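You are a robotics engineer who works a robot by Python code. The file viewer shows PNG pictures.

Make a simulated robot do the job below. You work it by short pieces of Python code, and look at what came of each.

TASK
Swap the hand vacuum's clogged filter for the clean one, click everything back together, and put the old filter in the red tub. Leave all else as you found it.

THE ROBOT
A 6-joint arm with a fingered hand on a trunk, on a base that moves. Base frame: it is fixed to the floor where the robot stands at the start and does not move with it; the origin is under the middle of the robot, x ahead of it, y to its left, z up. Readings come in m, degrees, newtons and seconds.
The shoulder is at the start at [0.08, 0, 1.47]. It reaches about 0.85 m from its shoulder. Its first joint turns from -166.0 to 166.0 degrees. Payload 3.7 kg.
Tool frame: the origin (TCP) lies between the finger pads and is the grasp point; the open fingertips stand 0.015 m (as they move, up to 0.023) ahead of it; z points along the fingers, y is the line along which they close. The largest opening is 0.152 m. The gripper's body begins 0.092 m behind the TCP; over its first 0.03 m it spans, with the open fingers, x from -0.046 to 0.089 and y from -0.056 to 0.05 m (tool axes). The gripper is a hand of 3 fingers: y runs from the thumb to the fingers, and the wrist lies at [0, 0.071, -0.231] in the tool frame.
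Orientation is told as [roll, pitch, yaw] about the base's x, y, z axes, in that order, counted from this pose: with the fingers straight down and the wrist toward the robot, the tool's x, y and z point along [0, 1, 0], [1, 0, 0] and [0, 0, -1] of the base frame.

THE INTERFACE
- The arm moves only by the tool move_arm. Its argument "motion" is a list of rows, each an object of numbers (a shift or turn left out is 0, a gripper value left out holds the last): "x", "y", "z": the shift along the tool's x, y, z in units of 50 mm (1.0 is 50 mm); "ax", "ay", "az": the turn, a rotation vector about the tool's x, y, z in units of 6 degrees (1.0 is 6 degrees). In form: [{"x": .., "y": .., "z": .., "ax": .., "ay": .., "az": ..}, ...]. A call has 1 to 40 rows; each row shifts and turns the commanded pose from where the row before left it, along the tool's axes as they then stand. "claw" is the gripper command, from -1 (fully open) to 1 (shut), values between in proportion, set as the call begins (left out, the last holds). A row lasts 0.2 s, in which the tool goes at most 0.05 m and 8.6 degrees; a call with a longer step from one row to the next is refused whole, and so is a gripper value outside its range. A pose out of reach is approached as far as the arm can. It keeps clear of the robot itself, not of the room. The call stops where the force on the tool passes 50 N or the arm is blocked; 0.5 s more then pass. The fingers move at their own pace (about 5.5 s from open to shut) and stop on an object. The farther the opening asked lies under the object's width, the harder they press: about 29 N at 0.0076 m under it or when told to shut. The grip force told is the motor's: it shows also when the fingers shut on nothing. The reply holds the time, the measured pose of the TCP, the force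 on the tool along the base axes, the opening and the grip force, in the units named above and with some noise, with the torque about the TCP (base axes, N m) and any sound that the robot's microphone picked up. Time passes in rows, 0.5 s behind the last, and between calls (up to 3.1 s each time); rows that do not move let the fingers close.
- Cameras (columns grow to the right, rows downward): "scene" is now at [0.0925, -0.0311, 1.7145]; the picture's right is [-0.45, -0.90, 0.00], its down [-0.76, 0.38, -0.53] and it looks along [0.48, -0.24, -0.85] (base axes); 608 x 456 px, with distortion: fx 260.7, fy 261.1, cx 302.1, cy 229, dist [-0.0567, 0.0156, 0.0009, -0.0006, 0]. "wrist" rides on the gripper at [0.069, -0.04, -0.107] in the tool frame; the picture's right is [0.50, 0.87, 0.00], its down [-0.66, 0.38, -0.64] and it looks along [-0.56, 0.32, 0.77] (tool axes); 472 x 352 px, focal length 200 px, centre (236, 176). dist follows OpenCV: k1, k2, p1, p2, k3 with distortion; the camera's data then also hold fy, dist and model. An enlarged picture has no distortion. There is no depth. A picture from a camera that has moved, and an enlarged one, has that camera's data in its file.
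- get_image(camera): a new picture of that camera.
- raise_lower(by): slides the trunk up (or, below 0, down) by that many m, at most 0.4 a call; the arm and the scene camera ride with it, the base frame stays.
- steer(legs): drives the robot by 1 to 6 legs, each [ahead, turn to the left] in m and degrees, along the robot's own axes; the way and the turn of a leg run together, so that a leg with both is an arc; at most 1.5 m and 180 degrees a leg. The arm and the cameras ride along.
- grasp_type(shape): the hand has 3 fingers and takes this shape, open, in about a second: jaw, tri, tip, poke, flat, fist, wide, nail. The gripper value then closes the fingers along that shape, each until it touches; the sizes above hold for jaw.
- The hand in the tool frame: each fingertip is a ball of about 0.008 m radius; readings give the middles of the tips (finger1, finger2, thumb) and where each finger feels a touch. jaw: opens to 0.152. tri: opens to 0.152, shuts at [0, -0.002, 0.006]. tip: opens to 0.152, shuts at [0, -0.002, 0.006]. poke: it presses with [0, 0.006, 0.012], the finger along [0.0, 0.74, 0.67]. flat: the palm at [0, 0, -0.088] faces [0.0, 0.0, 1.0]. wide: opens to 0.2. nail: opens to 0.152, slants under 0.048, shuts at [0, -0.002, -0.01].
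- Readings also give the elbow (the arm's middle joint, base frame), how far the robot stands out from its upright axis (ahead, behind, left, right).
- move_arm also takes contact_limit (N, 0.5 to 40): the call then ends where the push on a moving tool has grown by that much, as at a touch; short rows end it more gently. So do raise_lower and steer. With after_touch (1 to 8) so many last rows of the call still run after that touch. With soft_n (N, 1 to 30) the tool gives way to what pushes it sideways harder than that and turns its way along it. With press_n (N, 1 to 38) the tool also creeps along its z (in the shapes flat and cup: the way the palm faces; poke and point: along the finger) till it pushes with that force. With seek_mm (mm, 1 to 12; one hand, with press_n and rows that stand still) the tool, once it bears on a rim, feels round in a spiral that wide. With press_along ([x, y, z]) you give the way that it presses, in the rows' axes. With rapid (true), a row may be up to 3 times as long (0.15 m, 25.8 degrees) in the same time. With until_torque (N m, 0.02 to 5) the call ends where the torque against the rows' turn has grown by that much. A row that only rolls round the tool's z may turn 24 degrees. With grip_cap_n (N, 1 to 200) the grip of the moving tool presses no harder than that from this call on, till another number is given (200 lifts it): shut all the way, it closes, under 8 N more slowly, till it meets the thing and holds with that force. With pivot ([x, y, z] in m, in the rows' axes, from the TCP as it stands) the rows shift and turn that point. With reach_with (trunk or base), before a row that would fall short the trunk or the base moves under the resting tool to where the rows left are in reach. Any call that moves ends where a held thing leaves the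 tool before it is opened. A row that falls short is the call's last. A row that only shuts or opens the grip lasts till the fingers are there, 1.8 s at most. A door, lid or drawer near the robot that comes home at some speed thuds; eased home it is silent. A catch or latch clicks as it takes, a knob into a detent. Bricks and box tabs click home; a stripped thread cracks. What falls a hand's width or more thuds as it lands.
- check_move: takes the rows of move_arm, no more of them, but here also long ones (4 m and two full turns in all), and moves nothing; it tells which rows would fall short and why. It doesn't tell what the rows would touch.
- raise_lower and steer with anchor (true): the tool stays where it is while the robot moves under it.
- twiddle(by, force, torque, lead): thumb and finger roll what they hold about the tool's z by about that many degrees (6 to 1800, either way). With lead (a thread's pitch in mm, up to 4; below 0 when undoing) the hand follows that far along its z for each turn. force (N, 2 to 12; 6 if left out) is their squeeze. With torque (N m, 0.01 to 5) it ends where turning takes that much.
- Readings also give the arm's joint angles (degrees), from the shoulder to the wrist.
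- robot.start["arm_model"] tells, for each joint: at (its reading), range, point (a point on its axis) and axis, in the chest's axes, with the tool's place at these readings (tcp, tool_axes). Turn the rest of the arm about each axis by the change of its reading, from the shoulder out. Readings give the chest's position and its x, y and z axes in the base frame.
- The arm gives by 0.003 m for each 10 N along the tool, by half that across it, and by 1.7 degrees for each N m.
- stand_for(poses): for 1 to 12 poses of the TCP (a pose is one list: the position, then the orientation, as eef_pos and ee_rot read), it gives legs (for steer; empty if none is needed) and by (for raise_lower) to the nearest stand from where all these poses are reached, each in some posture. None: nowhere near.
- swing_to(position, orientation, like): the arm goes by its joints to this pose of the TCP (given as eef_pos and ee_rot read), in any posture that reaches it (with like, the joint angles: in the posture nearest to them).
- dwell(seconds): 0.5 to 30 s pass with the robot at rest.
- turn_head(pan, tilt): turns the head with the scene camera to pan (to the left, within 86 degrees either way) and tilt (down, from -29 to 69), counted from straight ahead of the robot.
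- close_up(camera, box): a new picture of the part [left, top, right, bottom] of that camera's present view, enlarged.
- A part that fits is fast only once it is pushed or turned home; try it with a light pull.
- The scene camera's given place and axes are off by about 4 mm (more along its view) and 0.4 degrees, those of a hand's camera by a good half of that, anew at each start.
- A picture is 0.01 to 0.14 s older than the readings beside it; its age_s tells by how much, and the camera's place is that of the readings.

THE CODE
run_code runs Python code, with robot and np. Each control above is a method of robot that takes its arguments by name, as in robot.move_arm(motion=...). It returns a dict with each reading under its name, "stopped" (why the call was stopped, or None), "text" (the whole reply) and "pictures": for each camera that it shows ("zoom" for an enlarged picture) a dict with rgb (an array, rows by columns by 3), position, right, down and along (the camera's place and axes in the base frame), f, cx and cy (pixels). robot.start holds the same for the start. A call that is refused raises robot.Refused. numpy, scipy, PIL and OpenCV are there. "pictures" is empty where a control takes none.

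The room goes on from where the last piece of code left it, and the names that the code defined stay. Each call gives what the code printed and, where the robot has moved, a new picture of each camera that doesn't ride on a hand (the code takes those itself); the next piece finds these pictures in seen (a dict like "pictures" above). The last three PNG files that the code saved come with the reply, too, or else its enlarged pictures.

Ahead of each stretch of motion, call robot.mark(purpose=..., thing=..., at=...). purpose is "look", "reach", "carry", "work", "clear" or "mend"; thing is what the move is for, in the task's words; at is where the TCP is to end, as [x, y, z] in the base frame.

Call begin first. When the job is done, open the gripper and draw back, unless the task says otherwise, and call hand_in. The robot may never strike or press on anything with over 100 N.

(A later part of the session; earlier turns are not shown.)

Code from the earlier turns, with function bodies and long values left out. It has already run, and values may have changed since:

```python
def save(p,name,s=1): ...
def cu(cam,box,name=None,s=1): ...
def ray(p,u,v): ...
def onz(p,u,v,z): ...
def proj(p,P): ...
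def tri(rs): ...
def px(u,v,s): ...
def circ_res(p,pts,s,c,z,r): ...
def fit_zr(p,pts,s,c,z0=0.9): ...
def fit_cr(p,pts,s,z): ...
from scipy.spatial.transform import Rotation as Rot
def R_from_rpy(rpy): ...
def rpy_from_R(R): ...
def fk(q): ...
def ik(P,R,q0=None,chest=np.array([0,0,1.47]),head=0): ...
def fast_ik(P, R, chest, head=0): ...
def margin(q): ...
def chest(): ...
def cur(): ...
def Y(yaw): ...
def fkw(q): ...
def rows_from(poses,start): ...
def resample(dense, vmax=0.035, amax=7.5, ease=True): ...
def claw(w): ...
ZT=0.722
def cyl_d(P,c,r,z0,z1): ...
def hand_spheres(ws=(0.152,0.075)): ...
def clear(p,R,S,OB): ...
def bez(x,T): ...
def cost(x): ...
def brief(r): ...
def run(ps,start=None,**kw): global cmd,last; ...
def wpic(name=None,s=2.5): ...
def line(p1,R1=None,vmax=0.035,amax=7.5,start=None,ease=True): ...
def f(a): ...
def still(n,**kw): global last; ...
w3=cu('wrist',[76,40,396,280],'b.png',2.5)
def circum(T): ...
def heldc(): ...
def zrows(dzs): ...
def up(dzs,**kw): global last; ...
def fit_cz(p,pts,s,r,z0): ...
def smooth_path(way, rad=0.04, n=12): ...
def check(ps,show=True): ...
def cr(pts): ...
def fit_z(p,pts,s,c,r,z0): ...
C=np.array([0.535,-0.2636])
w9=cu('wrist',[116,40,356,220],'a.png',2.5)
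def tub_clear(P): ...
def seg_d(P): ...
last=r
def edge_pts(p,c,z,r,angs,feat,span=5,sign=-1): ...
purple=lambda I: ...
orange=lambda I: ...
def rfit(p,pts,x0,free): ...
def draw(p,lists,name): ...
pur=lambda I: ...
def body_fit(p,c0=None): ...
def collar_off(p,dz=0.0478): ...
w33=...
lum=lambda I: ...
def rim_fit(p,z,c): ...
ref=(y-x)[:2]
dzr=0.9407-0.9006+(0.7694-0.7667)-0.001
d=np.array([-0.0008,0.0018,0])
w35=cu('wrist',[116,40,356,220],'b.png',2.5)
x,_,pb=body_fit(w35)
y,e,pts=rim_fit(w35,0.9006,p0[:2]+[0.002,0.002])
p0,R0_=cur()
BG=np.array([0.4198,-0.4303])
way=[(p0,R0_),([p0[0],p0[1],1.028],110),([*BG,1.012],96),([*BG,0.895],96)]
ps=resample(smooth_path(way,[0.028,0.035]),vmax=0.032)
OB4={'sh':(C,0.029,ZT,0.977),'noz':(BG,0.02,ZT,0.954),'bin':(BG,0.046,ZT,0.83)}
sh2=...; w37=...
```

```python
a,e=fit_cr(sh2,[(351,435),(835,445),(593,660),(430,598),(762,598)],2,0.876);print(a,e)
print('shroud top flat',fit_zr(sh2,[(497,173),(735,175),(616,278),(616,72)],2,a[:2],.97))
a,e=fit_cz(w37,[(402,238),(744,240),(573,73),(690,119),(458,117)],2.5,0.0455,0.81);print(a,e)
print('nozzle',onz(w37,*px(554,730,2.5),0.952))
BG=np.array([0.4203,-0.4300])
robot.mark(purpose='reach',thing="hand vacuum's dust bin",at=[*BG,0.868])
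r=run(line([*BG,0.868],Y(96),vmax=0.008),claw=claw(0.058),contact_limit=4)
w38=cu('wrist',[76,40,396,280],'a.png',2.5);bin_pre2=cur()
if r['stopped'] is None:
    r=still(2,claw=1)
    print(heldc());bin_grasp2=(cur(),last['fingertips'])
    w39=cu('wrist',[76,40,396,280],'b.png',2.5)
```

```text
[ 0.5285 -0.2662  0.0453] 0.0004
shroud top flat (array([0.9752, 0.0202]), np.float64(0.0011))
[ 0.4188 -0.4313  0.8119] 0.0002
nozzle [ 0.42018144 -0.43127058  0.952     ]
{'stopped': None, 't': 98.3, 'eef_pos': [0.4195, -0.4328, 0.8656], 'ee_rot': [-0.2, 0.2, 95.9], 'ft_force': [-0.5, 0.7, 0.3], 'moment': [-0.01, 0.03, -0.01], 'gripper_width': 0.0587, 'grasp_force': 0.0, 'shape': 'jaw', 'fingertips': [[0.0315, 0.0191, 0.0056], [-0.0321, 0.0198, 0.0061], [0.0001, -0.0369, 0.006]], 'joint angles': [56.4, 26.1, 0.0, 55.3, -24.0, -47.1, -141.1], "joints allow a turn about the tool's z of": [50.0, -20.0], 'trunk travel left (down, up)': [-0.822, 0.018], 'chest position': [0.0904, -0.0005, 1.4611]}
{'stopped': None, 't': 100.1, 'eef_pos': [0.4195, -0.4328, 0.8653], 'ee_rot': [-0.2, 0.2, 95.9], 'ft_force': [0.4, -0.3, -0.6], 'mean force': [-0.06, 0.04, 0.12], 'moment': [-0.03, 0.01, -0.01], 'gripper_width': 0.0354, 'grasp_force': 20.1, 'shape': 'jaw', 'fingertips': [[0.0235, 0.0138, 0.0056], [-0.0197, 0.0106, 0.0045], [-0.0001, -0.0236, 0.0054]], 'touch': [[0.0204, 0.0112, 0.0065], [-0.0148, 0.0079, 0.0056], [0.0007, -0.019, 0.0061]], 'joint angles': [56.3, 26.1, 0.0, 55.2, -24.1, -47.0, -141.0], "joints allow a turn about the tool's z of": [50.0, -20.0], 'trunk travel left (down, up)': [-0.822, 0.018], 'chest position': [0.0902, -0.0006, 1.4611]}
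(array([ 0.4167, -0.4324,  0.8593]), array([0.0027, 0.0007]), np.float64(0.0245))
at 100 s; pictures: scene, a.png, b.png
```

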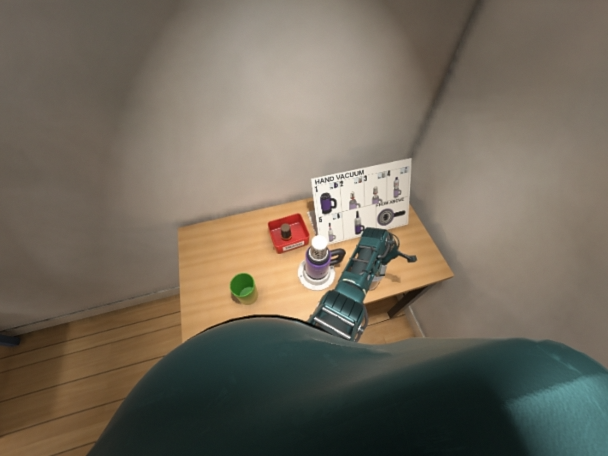

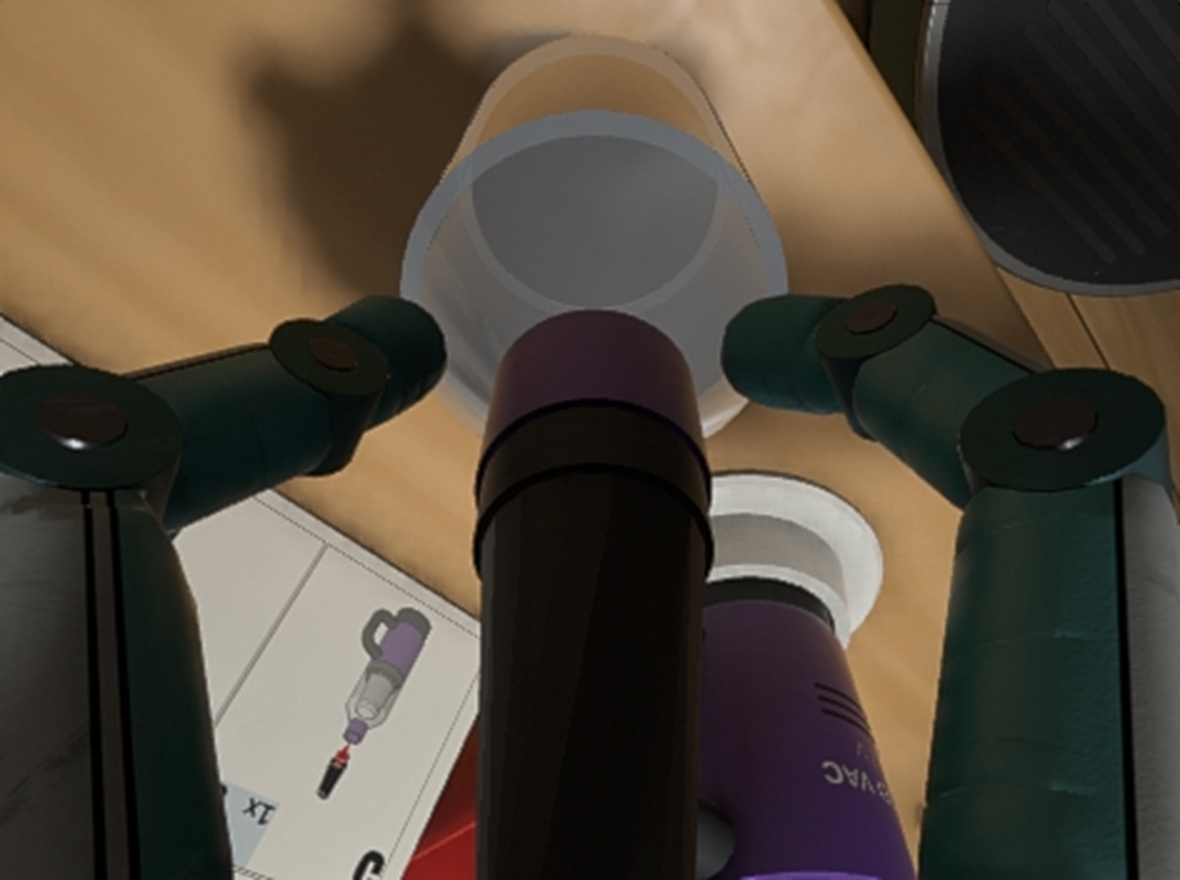

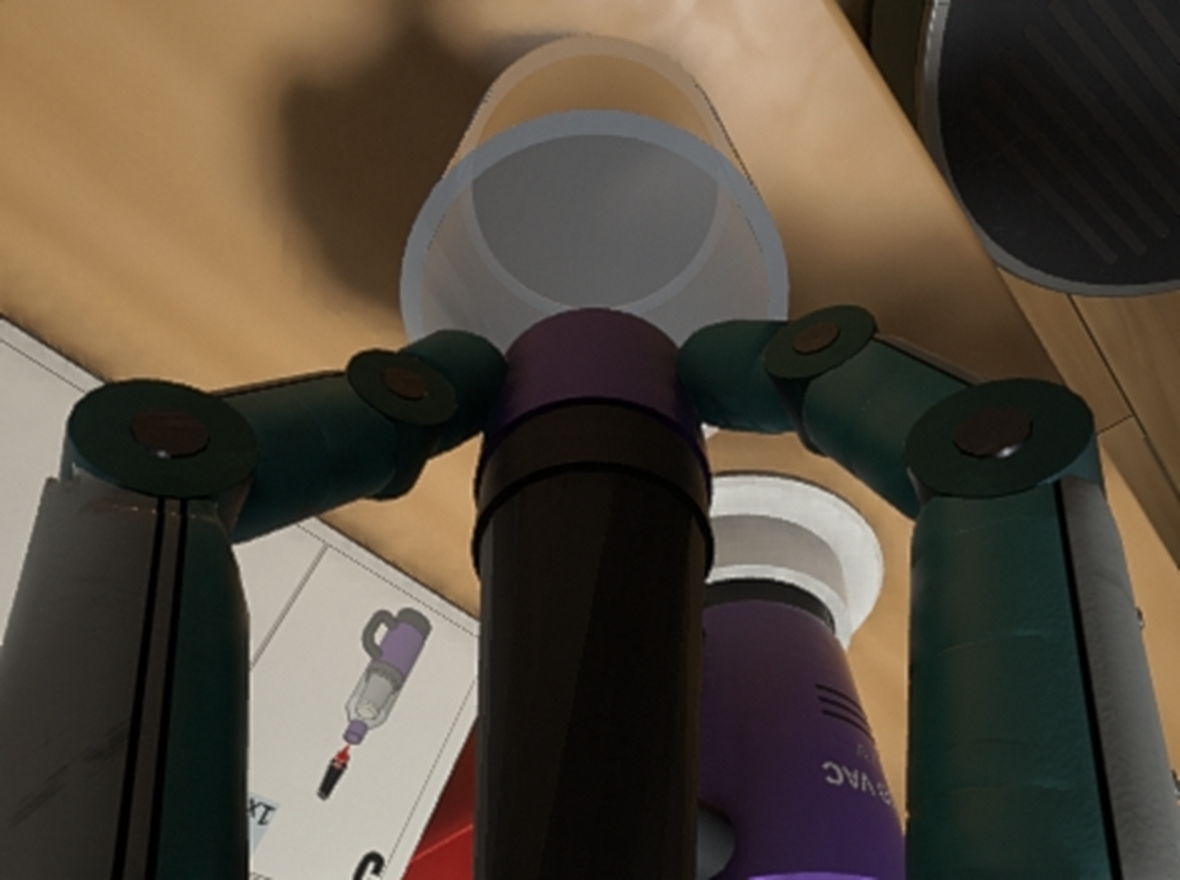

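```python
p0,R0_=cur()
G=np.array([0.5355,-0.2650])
Rg=Rot.from_euler('z',13.7,degrees=True).as_matrix()@R0_
way=[(p0,R0_),([p0[0],p0[1],1.156],R0_),([*G,1.160],Rg),([*G,1.138],Rg)]
ps=resample(smooth_path(way,[0.07,0.02]),vmax=0.03)
if check(ps,True):
    robot.mark(purpose='carry',thing="hand vacuum's dust bin",at=[*G,1.025])
    r=run(ps)
    w40=cu('wrist',[126,10,346,175],'b.png',2.5)
```

```text
[ 0.42  -0.433  0.88 ] [-0.  0. 96.] [  56.   25.   60.  -23.  -51. -143.] 0.0
[ 0.42  -0.433  0.908] [-0.  0. 96.] [  56.   24.   68.  -21.  -57. -146.] 0.0
[ 0.42  -0.433  0.936] [-0.  0. 96.] [  56.   24.   74.  -20.  -63. -149.] 0.0
[ 0.42  -0.433  0.965] [-0.  0. 96.] [  56.   24.   80.  -19.  -69. -151.] 0.0
[ 0.42  -0.433  0.993] [-0.  0. 96.] [  56.   25.   85.  -18.  -74. -153.] 0.0
[ 0.42  -0.433  1.022] [-0.  0. 96.] [  56.   26.   89.  -18.  -79. -154.] 0.0
[ 0.42  -0.433  1.05 ] [-0.  0. 96.] [  56.   28.   93.  -17.  -84. -156.] 0.0
[ 0.42  -0.433  1.078] [-0.  0. 96.] [  56.   30.   96.  -17.  -89. -158.] 0.0
[ 0.421 -0.431  1.107] [-0.  0. 96.] [  56.   32.   98.  -18.  -94. -159.] 0.0
[ 0.427 -0.422  1.133] [-0.  0. 97.] [  55.   34.  101.  -18.  -99. -160.] 0.0
[ 0.439 -0.404  1.15 ] [-0.  0. 98.] [  52.   35.  105.  -19. -103. -161.] 0.0
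[ 0.455 -0.382  1.157] [ -0.   0. 100.] [  49.   35.  107.  -20. -105. -161.] 0.0
[ 0.471 -0.358  1.158] [ -0.   0. 102.] [  45.   34.  109.  -21. -107. -160.] 0.0
[ 0.487 -0.335  1.158] [ -0.   0. 104.] [  42.   34.  111.  -22. -108. -159.] 0.0
[ 0.503 -0.312  1.159] [ -0.   0. 106.] [  38.   33.  112.  -24. -109. -159.] 0.0
[ 0.519 -0.288  1.159] [ -0.   0. 108.] [  34.   33.  112.  -25. -110. -158.] 0.0
[ 0.534 -0.267  1.152] [ -0.   0. 109.] [  30.   32.  112.  -26. -109. -156.] 0.0
[ 0.536 -0.265  1.138] [ -0.   0. 110.] [  30.   31.  111.  -26. -107. -155.] 0.0
every row is in reach
fingertips at the last pose, as now bent (base frame): [[0.511, -0.259, 1.133], [0.553, -0.247, 1.133], [0.546, -0.287, 1.132]]
{'stopped': None, 't': 104.3, 'eef_pos': [0.5371, -0.2653, 1.1374], 'ee_rot': [-0.2, 0.1, 109.4], 'ft_force': [0.1, -0.9, -1.6], 'moment': [0.0, 0.03, 0.0], 'gripper_width': 0.0358, 'grasp_force': 28.7, 'shape': 'jaw', 'fingertips': [[0.0235, 0.0138, 0.0056], [-0.0197, 0.0106, 0.0045], [-0.0005, -0.0238, 0.0048]], 'touch': [[0.0187, 0.0107, 0.0052], [-0.0149, 0.0085, 0.0051], [0.0006, -0.0192, 0.0055]], 'joint angles': [30.1, 30.8, 0.0, 110.4, -25.8, -106.7, -154.6], "joints allow a turn about the tool's z of": [20.0, -20.0], 'trunk travel left (down, up)': [-0.822, 0.018], 'chest position': [0.0913, -0.0006, 1.461]}
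at 104 s; pictures: scene, b.png
```

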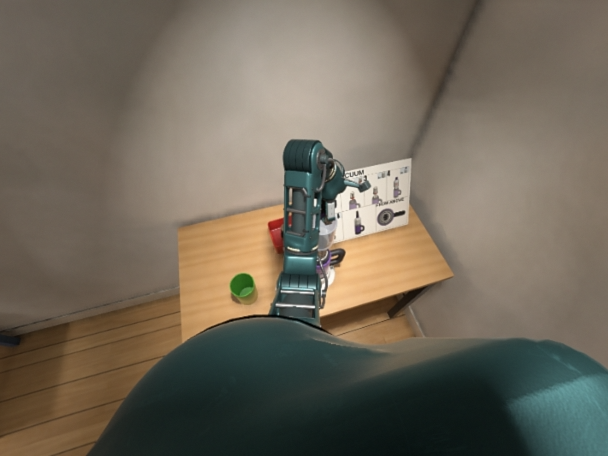

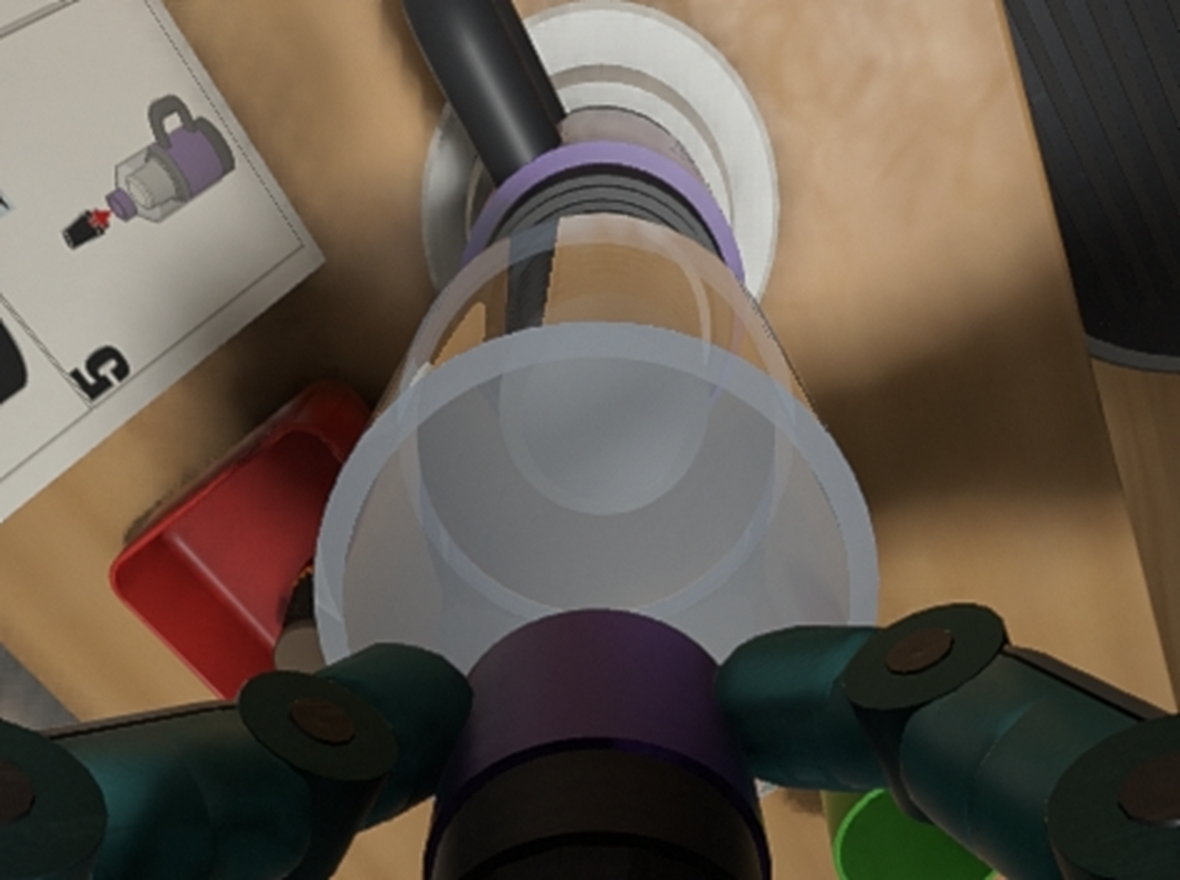

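```python
def body_fit2(p,angs,c0=None):
    c=C.copy() if c0 is None else c0
    for span in (5,2.5):
        pts=edge_pts(p,c,0.8755,0.0453,angs,pur,span);x,e=rfit(p,pts,[*c,0.8755,0.0453],[0,1]);c=x[:2]
    return x,e,pts
def binrim_fit(p,z,c,angs=np.arange(-12,45,2)):
    for span in (4,2):
        pts=edge_pts(p,c,z,0.0453,angs,lum,span);y,e=rfit(p,pts,[*c,z,0.0453],[0,1]);c=y[:2]
    return y,e,pts
p0,R0_=cur()
x,e,pb=body_fit2(w40,np.arange(-66,67,3));print('body',x,e)
y,e,pr=binrim_fit(w40,p0[2]-0.149,p0[:2]+[0,0.001]);print('rim',y,e,(y-x)[:2])
print('manual',fit_cr(w40,[(600,213),(470,262),(730,268),(500,577),(700,577)],2.5,p0[2]-0.149))
print('inner',fit_cr(w40,[(600,243),(500,563),(700,565),(418,425),(776,425)],2.5,p0[2]-0.149))
print('shoulder',fit_cz(w40,[(314,580),(880,582),(597,321),(780,388),(415,386)],2.5,0.0455,1.08))
print('shoulder, seated',fit_cz(w3,[(397,280),(780,280),(588,109),(710,152),(467,152)],2.5,0.0455,0.97))
draw(w40,[pb,pr],'a.png')
```

```text
body [ 0.5345 -0.2642  0.8755  0.0453] 7e-05
rim [ 0.537  -0.2634  0.9884  0.0453] 9e-05 [0.0025 0.0008]
manual (array([ 0.5352, -0.2647,  0.0434]), np.float64(0.0004))
inner (array([ 0.536 , -0.2638,  0.0402]), np.float64(0.0015))
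shoulder (array([ 0.5368, -0.2637,  1.0848]), np.float64(0.0003))
shoulder, seated (array([ 0.5349, -0.2627,  0.9723]), np.float64(0.0002))
at 104 s; pictures: a.png
```

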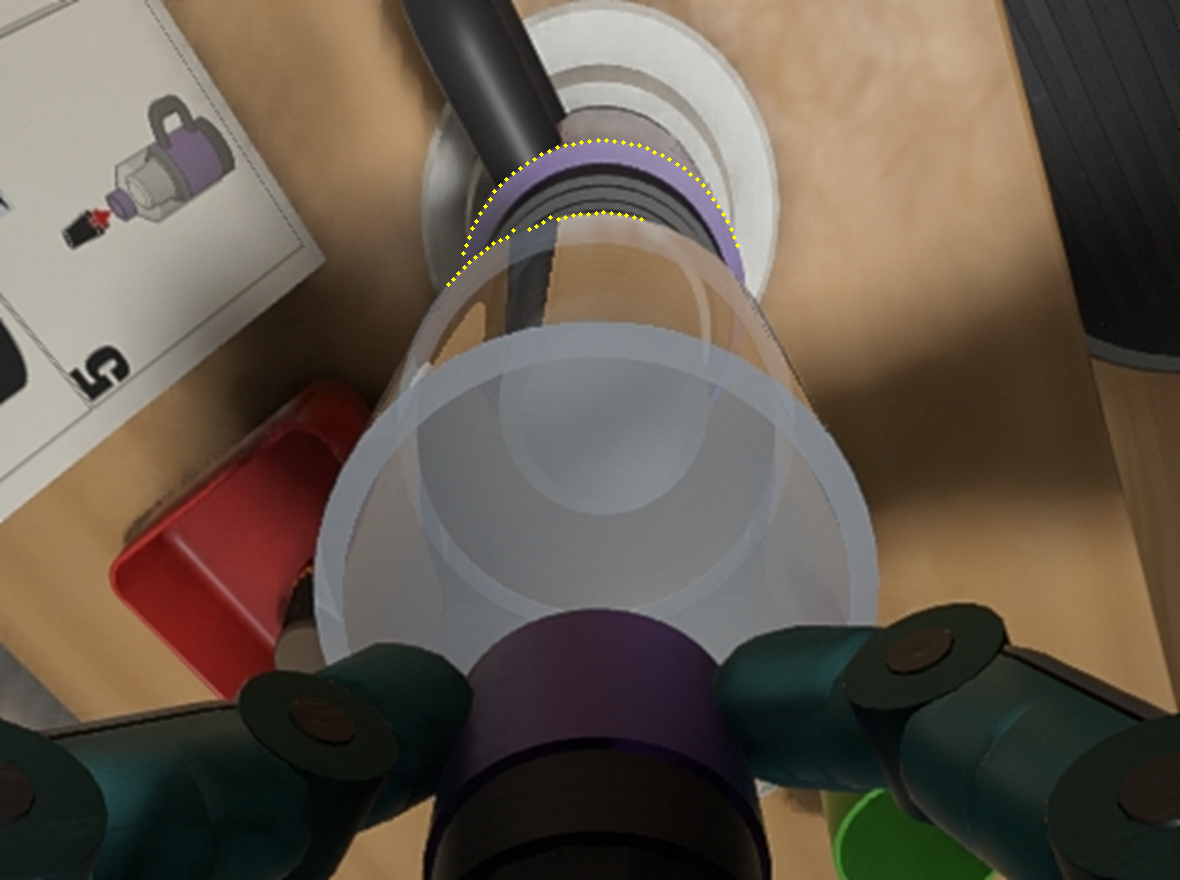

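```python
p0,R0_=cur()
robot.mark(purpose='carry',thing="hand vacuum's dust bin",at=[0.535,-0.2655,1.025])
r=run(line([p0[0]-0.002,p0[1],1.056],R0_,vmax=0.016))
w41=cu('wrist',[146,10,326,145],'b.png',2.5)
p0,R0_=cur()
x,e,pb=body_fit2(w41,np.arange(-54,55,3));print('body',x,e)
y,e,pr=binrim_fit(w41,p0[2]-0.149,p0[:2]+[0,0.002],np.arange(-33,34,2));print('rim',y,e,(y-x)[:2])
draw(w41,[pb,pr],'b.png')
```

```text
{'stopped': None, 't': 106.2, 'eef_pos': [0.5366, -0.2661, 1.0562], 'ee_rot': [-0.2, 0.1, 109.4], 'ft_force': [-0.3, -0.3, -1.3], 'moment': [-0.01, -0.01, -0.04], 'gripper_width': 0.0357, 'grasp_force': 28.5, 'shape': 'jaw', 'fingertips': [[0.0235, 0.0138, 0.0056], [-0.0197, 0.0106, 0.0045], [-0.0005, -0.0238, 0.0048]], 'touch': [[0.0201, 0.0101, 0.0056], [-0.015, 0.0071, 0.0051], [0.001, -0.0193, 0.0049]], 'joint angles': [30.3, 22.6, 0.0, 103.4, -24.6, -93.0, -148.3], "joints allow a turn about the tool's z of": [50.0, -20.0], 'trunk travel left (down, up)': [-0.822, 0.018], 'chest position': [0.0907, -0.0001, 1.4614]}
body [ 0.5354 -0.2644  0.8755  0.0453] 6e-05
rim [ 0.5362 -0.2644  0.9072  0.0453] 0.00012 [0.0008 0.    ]
at 106 s; pictures: scene, b.png
```

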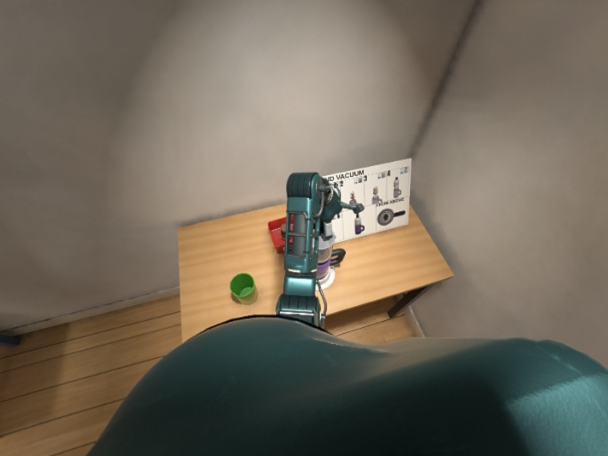

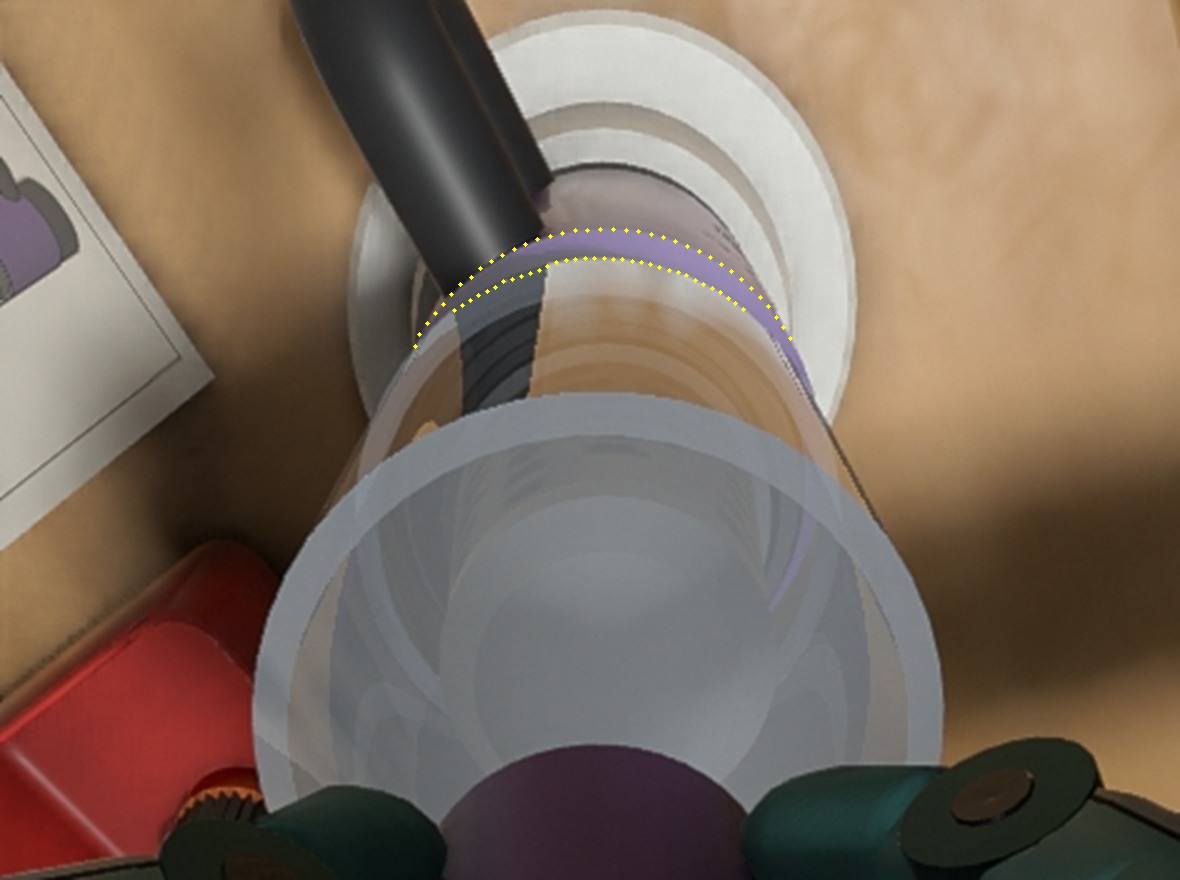

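```python
p0,R0_=cur()
d=np.array([-0.0008,0.0003,0])
ps=[(p0+d+[0,0,-0.003*i],R0_) for i in range(1,13)]
robot.mark(purpose='carry',thing="hand vacuum's dust bin",at=[0.5355,-0.2657,1.025])
r=run(ps,contact_limit=5)
w42=cu('wrist',[146,10,326,145],'b.png',2.5)
sc=cu('scene',[287,232,351,280],'c.png',2)
```

```text
{'stopped': "stopped in row 12: the force on the tool changed by as much as was asked; the commanded pose now lies on the row's line, as far along as the tool got", 't': 109.4, 'eef_pos': [0.5361, -0.2655, 1.0226], 'ee_rot': [-0.2, 0.2, 109.4], 'ft_force': [1.0, -1.0, -0.6], 'moment': [0.02, -0.01, 0.02], 'gripper_width': 0.0358, 'grasp_force': 29.2, 'shape': 'jaw', 'fingertips': [[0.0235, 0.0138, 0.0056], [-0.0197, 0.0106, 0.0045], [-0.0005, -0.0238, 0.0048]], 'touch': [[0.0204, 0.0115, 0.0054], [-0.0146, 0.0086, 0.0043], [0.001, -0.0192, 0.0047]], 'joint angles': [30.2, 20.1, 0.0, 99.9, -24.6, -87.4, -145.7], "joints allow a turn about the tool's z of": [60.0, -20.0], 'trunk travel left (down, up)': [-0.822, 0.018], 'chest position': [0.0906, 0.0001, 1.4614], 'heard': 'snap', 'stopped in row 12': "the force on the tool changed by as much as was asked; the commanded pose now lies on the row's line, as far along as the tool got"}
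at 109 s; pictures: scene, b.png, c.png
```

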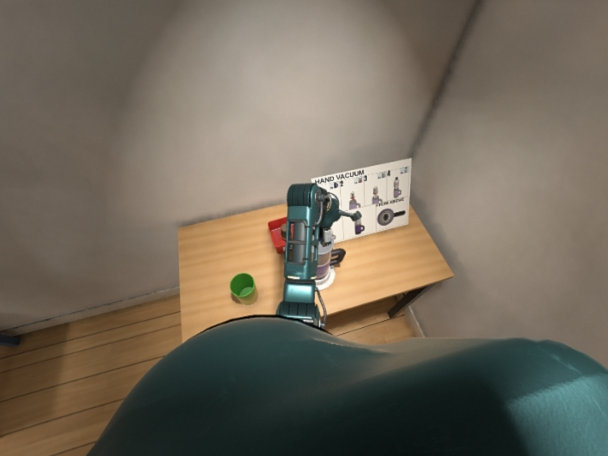

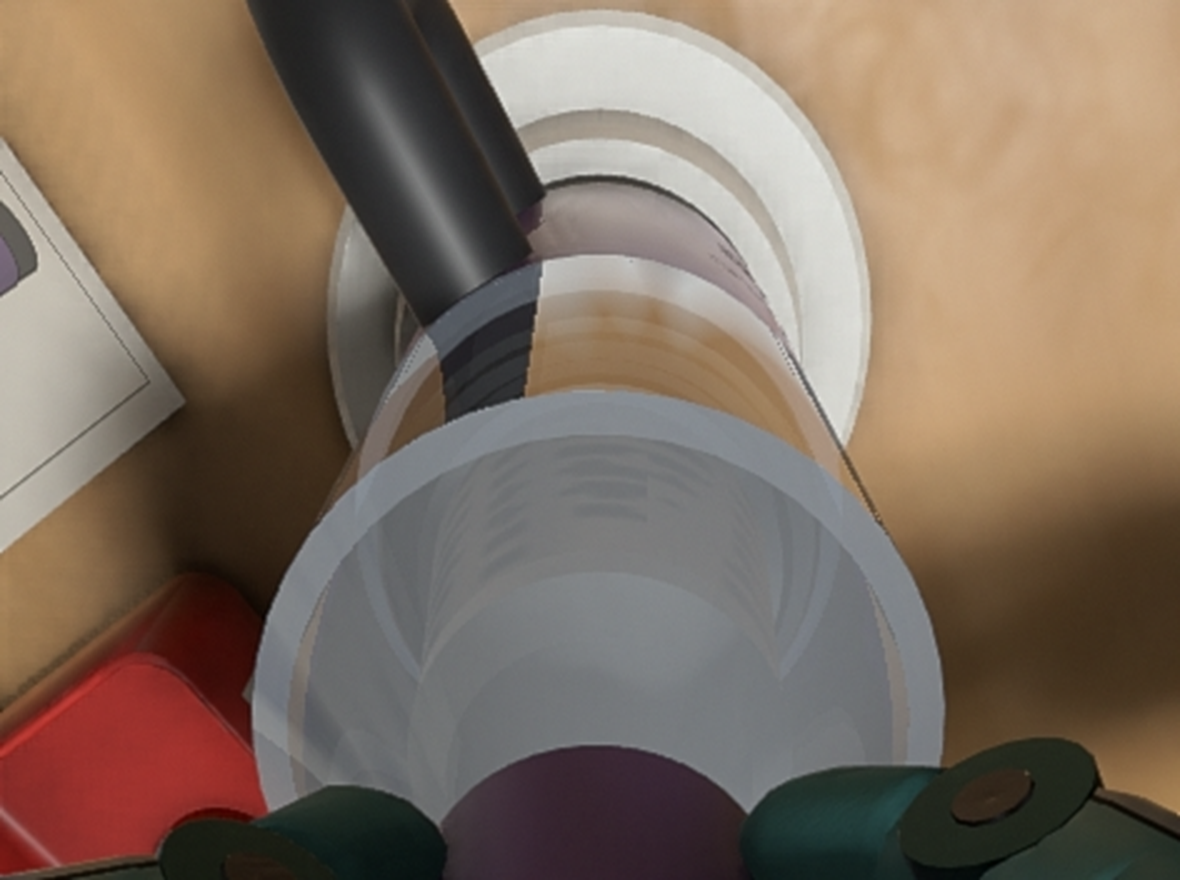

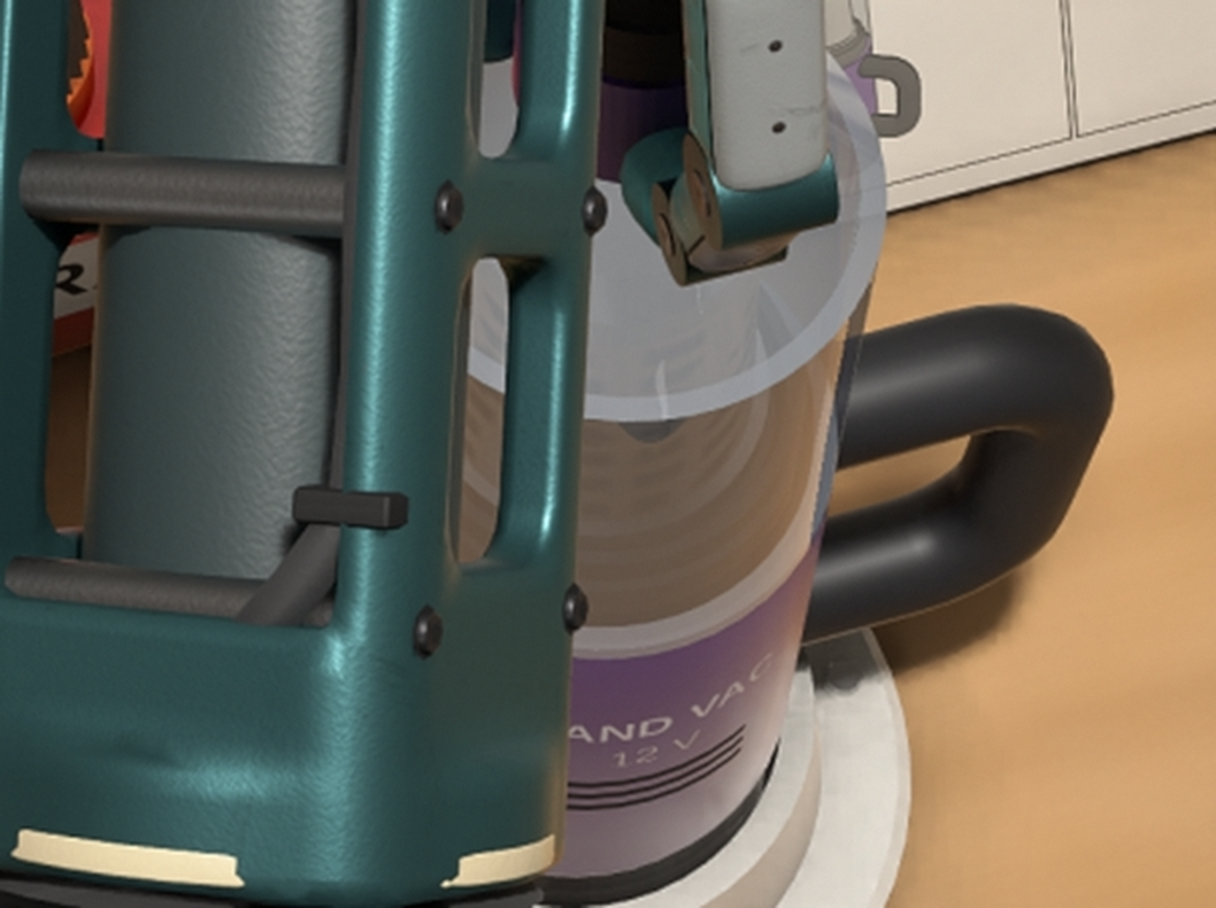

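```python
robot.mark(purpose='work',thing="hand vacuum's dust bin",at=[0.536,-0.2655,1.024])
r=still(6,press_n=4,press_along=[0,0,-1]);print(r['text'])
w43=cu('wrist',[146,10,326,145],'b.png',2.5)
sc=cu('scene',[287,232,351,280],'c.png',2)
```

```text
{'stopped': None, 't': 111.1, 'eef_pos': [0.5361, -0.2655, 1.023], 'ee_rot': [-0.2, 0.2, 109.4], 'ft_force': [0.2, 0.0, -7.2], 'mean force': [0.58, -0.1, -5.45], 'moment': [0.02, -0.03, 0.0], 'gripper_width': 0.0357, 'grasp_force': 28.4, 'shape': 'jaw', 'fingertips': [[0.0235, 0.0138, 0.0056], [-0.0197, 0.0106, 0.0045], [-0.0005, -0.0238, 0.0048]], 'touch': [[0.0198, 0.0108, 0.0045], [-0.015, 0.0089, 0.0051], [0.0011, -0.0195, 0.005]], 'joint angles': [30.3, 20.0, 0.0, 100.2, -24.6, -87.6, -145.8], "joints allow a turn about the tool's z of": [60.0, -20.0], 'trunk travel left (down, up)': [-0.822, 0.018], 'chest position': [0.0912, -0.0007, 1.4629]}
t: 111.1
eef_pos: [0.5361, -0.2655, 1.023]
ee_rot: [-0.2, 0.2, 109.4]
ft_force: [0.2, 0.0, -7.2]
mean force: [0.58, -0.1, -5.45]
moment: [0.02, -0.03, 0.0]
gripper_width: 0.0357
grasp_force: 28.4
shape: jaw
fingertips: [[0.0235, 0.0138, 0.0056], [-0.0197, 0.0106, 0.0045], [-0.0005, -0.0238, 0.0048]]
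touch: [[0.0198, 0.0108, 0.0045], [-0.015, 0.0089, 0.0051], [0.0011, -0.0195, 0.005]]
joint angles: [30.3, 20.0, 0.0, 100.2, -24.6, -87.6, -145.8]
elbow: [0.2996, -0.0756, 1.1533]
joints allow a turn about the tool's z of: [60.0, -20.0]
trunk travel left (down, up): [-0.822, 0.018]
robot x, y, heading: [0.0883, -0.0018, 0.2]
stands out: [0.498, 0.268, 0.304, 0.352]
chest position: [0.0912, -0.0007, 1.4629]
chest axes: [[1.0, 0.0019, -0.0007], [-0.0019, 1.0, 0.0005], [0.0007, -0.0005, 1.0]]
head pan, tilt: [-26.5, 57.8]
at 111 s; pictures: scene, b.png, c.png
```

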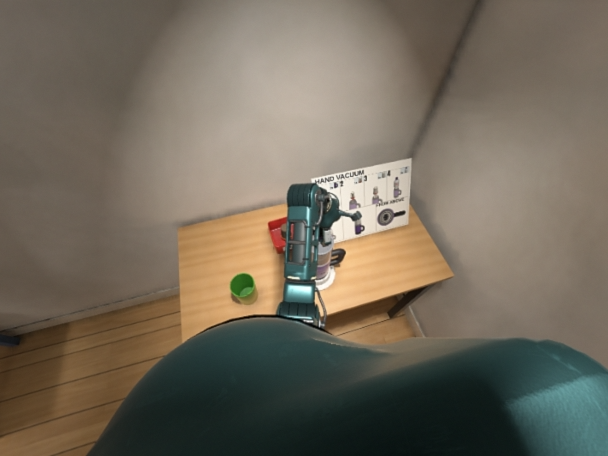

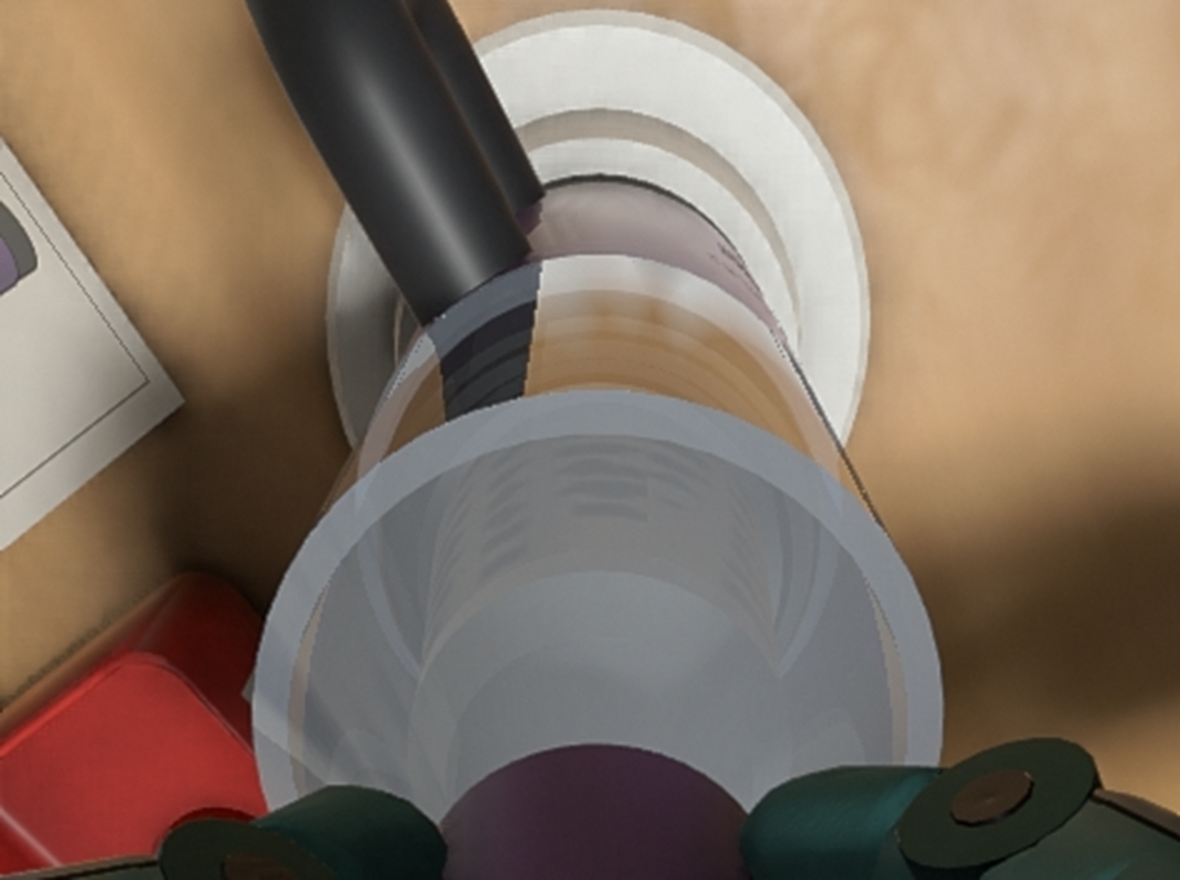

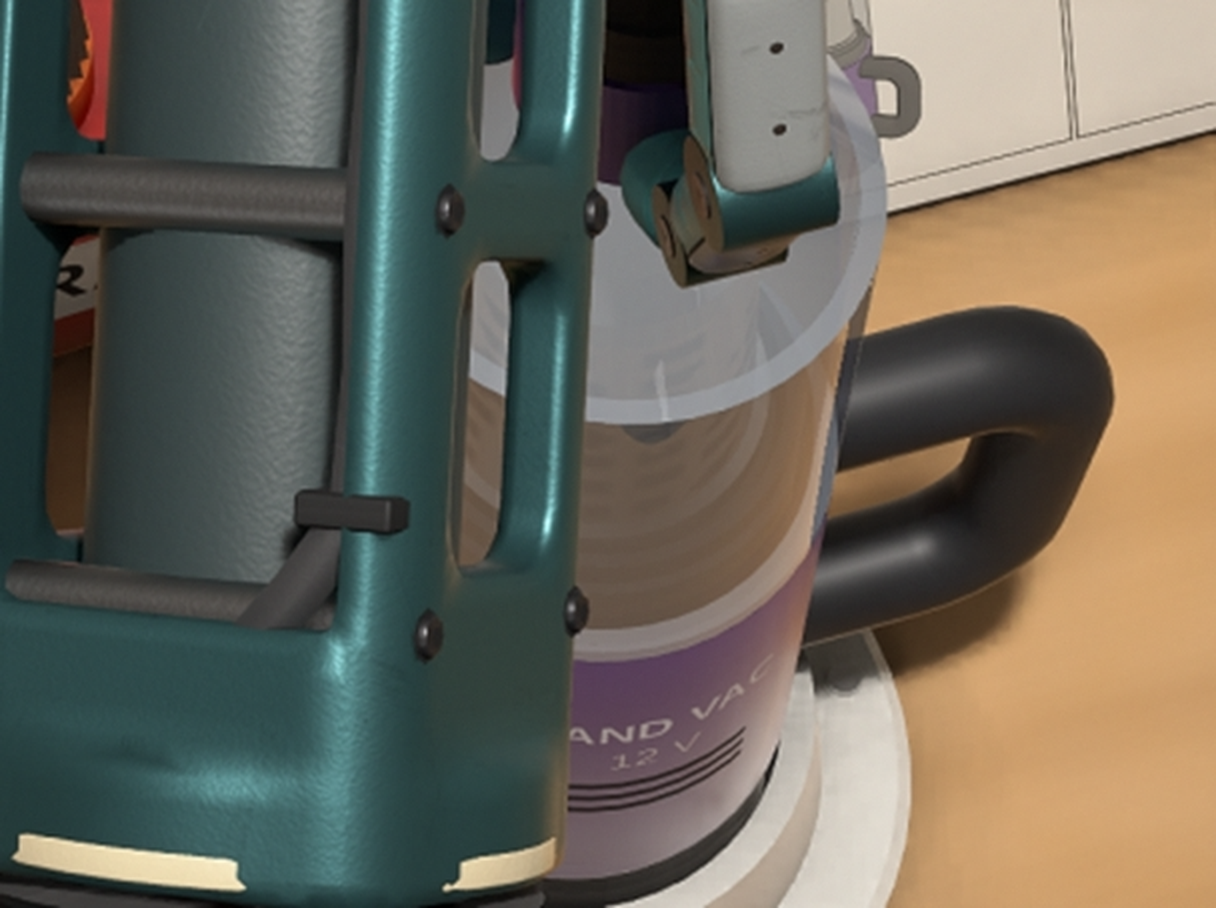

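```python
robot.mark(purpose='clear',thing="hand vacuum",at=[0.39,-0.44,1.165])
r=still(1,claw=claw(0.075))
p0,R0_=cur()
way=[(p0,R0_),([p0[0],p0[1],1.166],110),([0.39,-0.44,1.165],92)]
ps=resample(smooth_path(way,[0.02]),vmax=0.032)
if check(ps,False):
    r=run(ps,claw=-1)
fa=cu('scene',[262,203,382,293],'a.png',2)
fb=cu('scene',[170,140,460,357],'b.png',2)
fc=cu('scene',[282,210,362,270],'c.png',2)
```

```text
{'stopped': None, 't': 113.3, 'eef_pos': [0.5348, -0.264, 1.0243], 'ee_rot': [-0.2, 0.2, 109.3], 'ft_force': [0.5, 0.1, 0.0], 'mean force': [0.46, 0.11, -0.03], 'moment': [-0.02, 0.0, 0.0], 'gripper_width': 0.0746, 'grasp_force': 0.0, 'shape': 'jaw', 'fingertips': [[0.0399, 0.0231, 0.006], [-0.0385, 0.0222, 0.0055], [0.0, -0.0455, 0.0063]], 'joint angles': [30.3, 20.0, 0.0, 100.1, -24.6, -87.6, -145.8], "joints allow a turn about the tool's z of": [60.0, -20.0], 'trunk travel left (down, up)': [-0.822, 0.018], 'chest position': [0.0896, -0.0013, 1.4623]}
every row is in reach
fingertips at the last pose, as now bent (base frame): [[0.351, -0.42, 1.161], [0.43, -0.418, 1.161], [0.394, -0.486, 1.161]]
{'stopped': None, 't': 116.5, 'eef_pos': [0.392, -0.4415, 1.1657], 'ee_rot': [0.3, 0.1, 92.3], 'ft_force': [-0.5, -0.1, -0.3], 'moment': [0.03, 0.0, -0.02], 'gripper_width': 0.1516, 'grasp_force': 0.0, 'shape': 'jaw', 'fingertips': [[0.0731, 0.0418, 0.0061], [-0.0725, 0.0425, 0.0062], [0.0002, -0.0835, 0.0058]], 'joint angles': [59.5, 38.2, 0.0, 102.8, -18.5, -103.8, -162.4], "joints allow a turn about the tool's z of": [40.0, -10.0], 'trunk travel left (down, up)': [-0.822, 0.018], 'chest position': [0.0897, -0.0012, 1.4623]}
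at 116 s; pictures: scene, a.png, b.png, c.png
```

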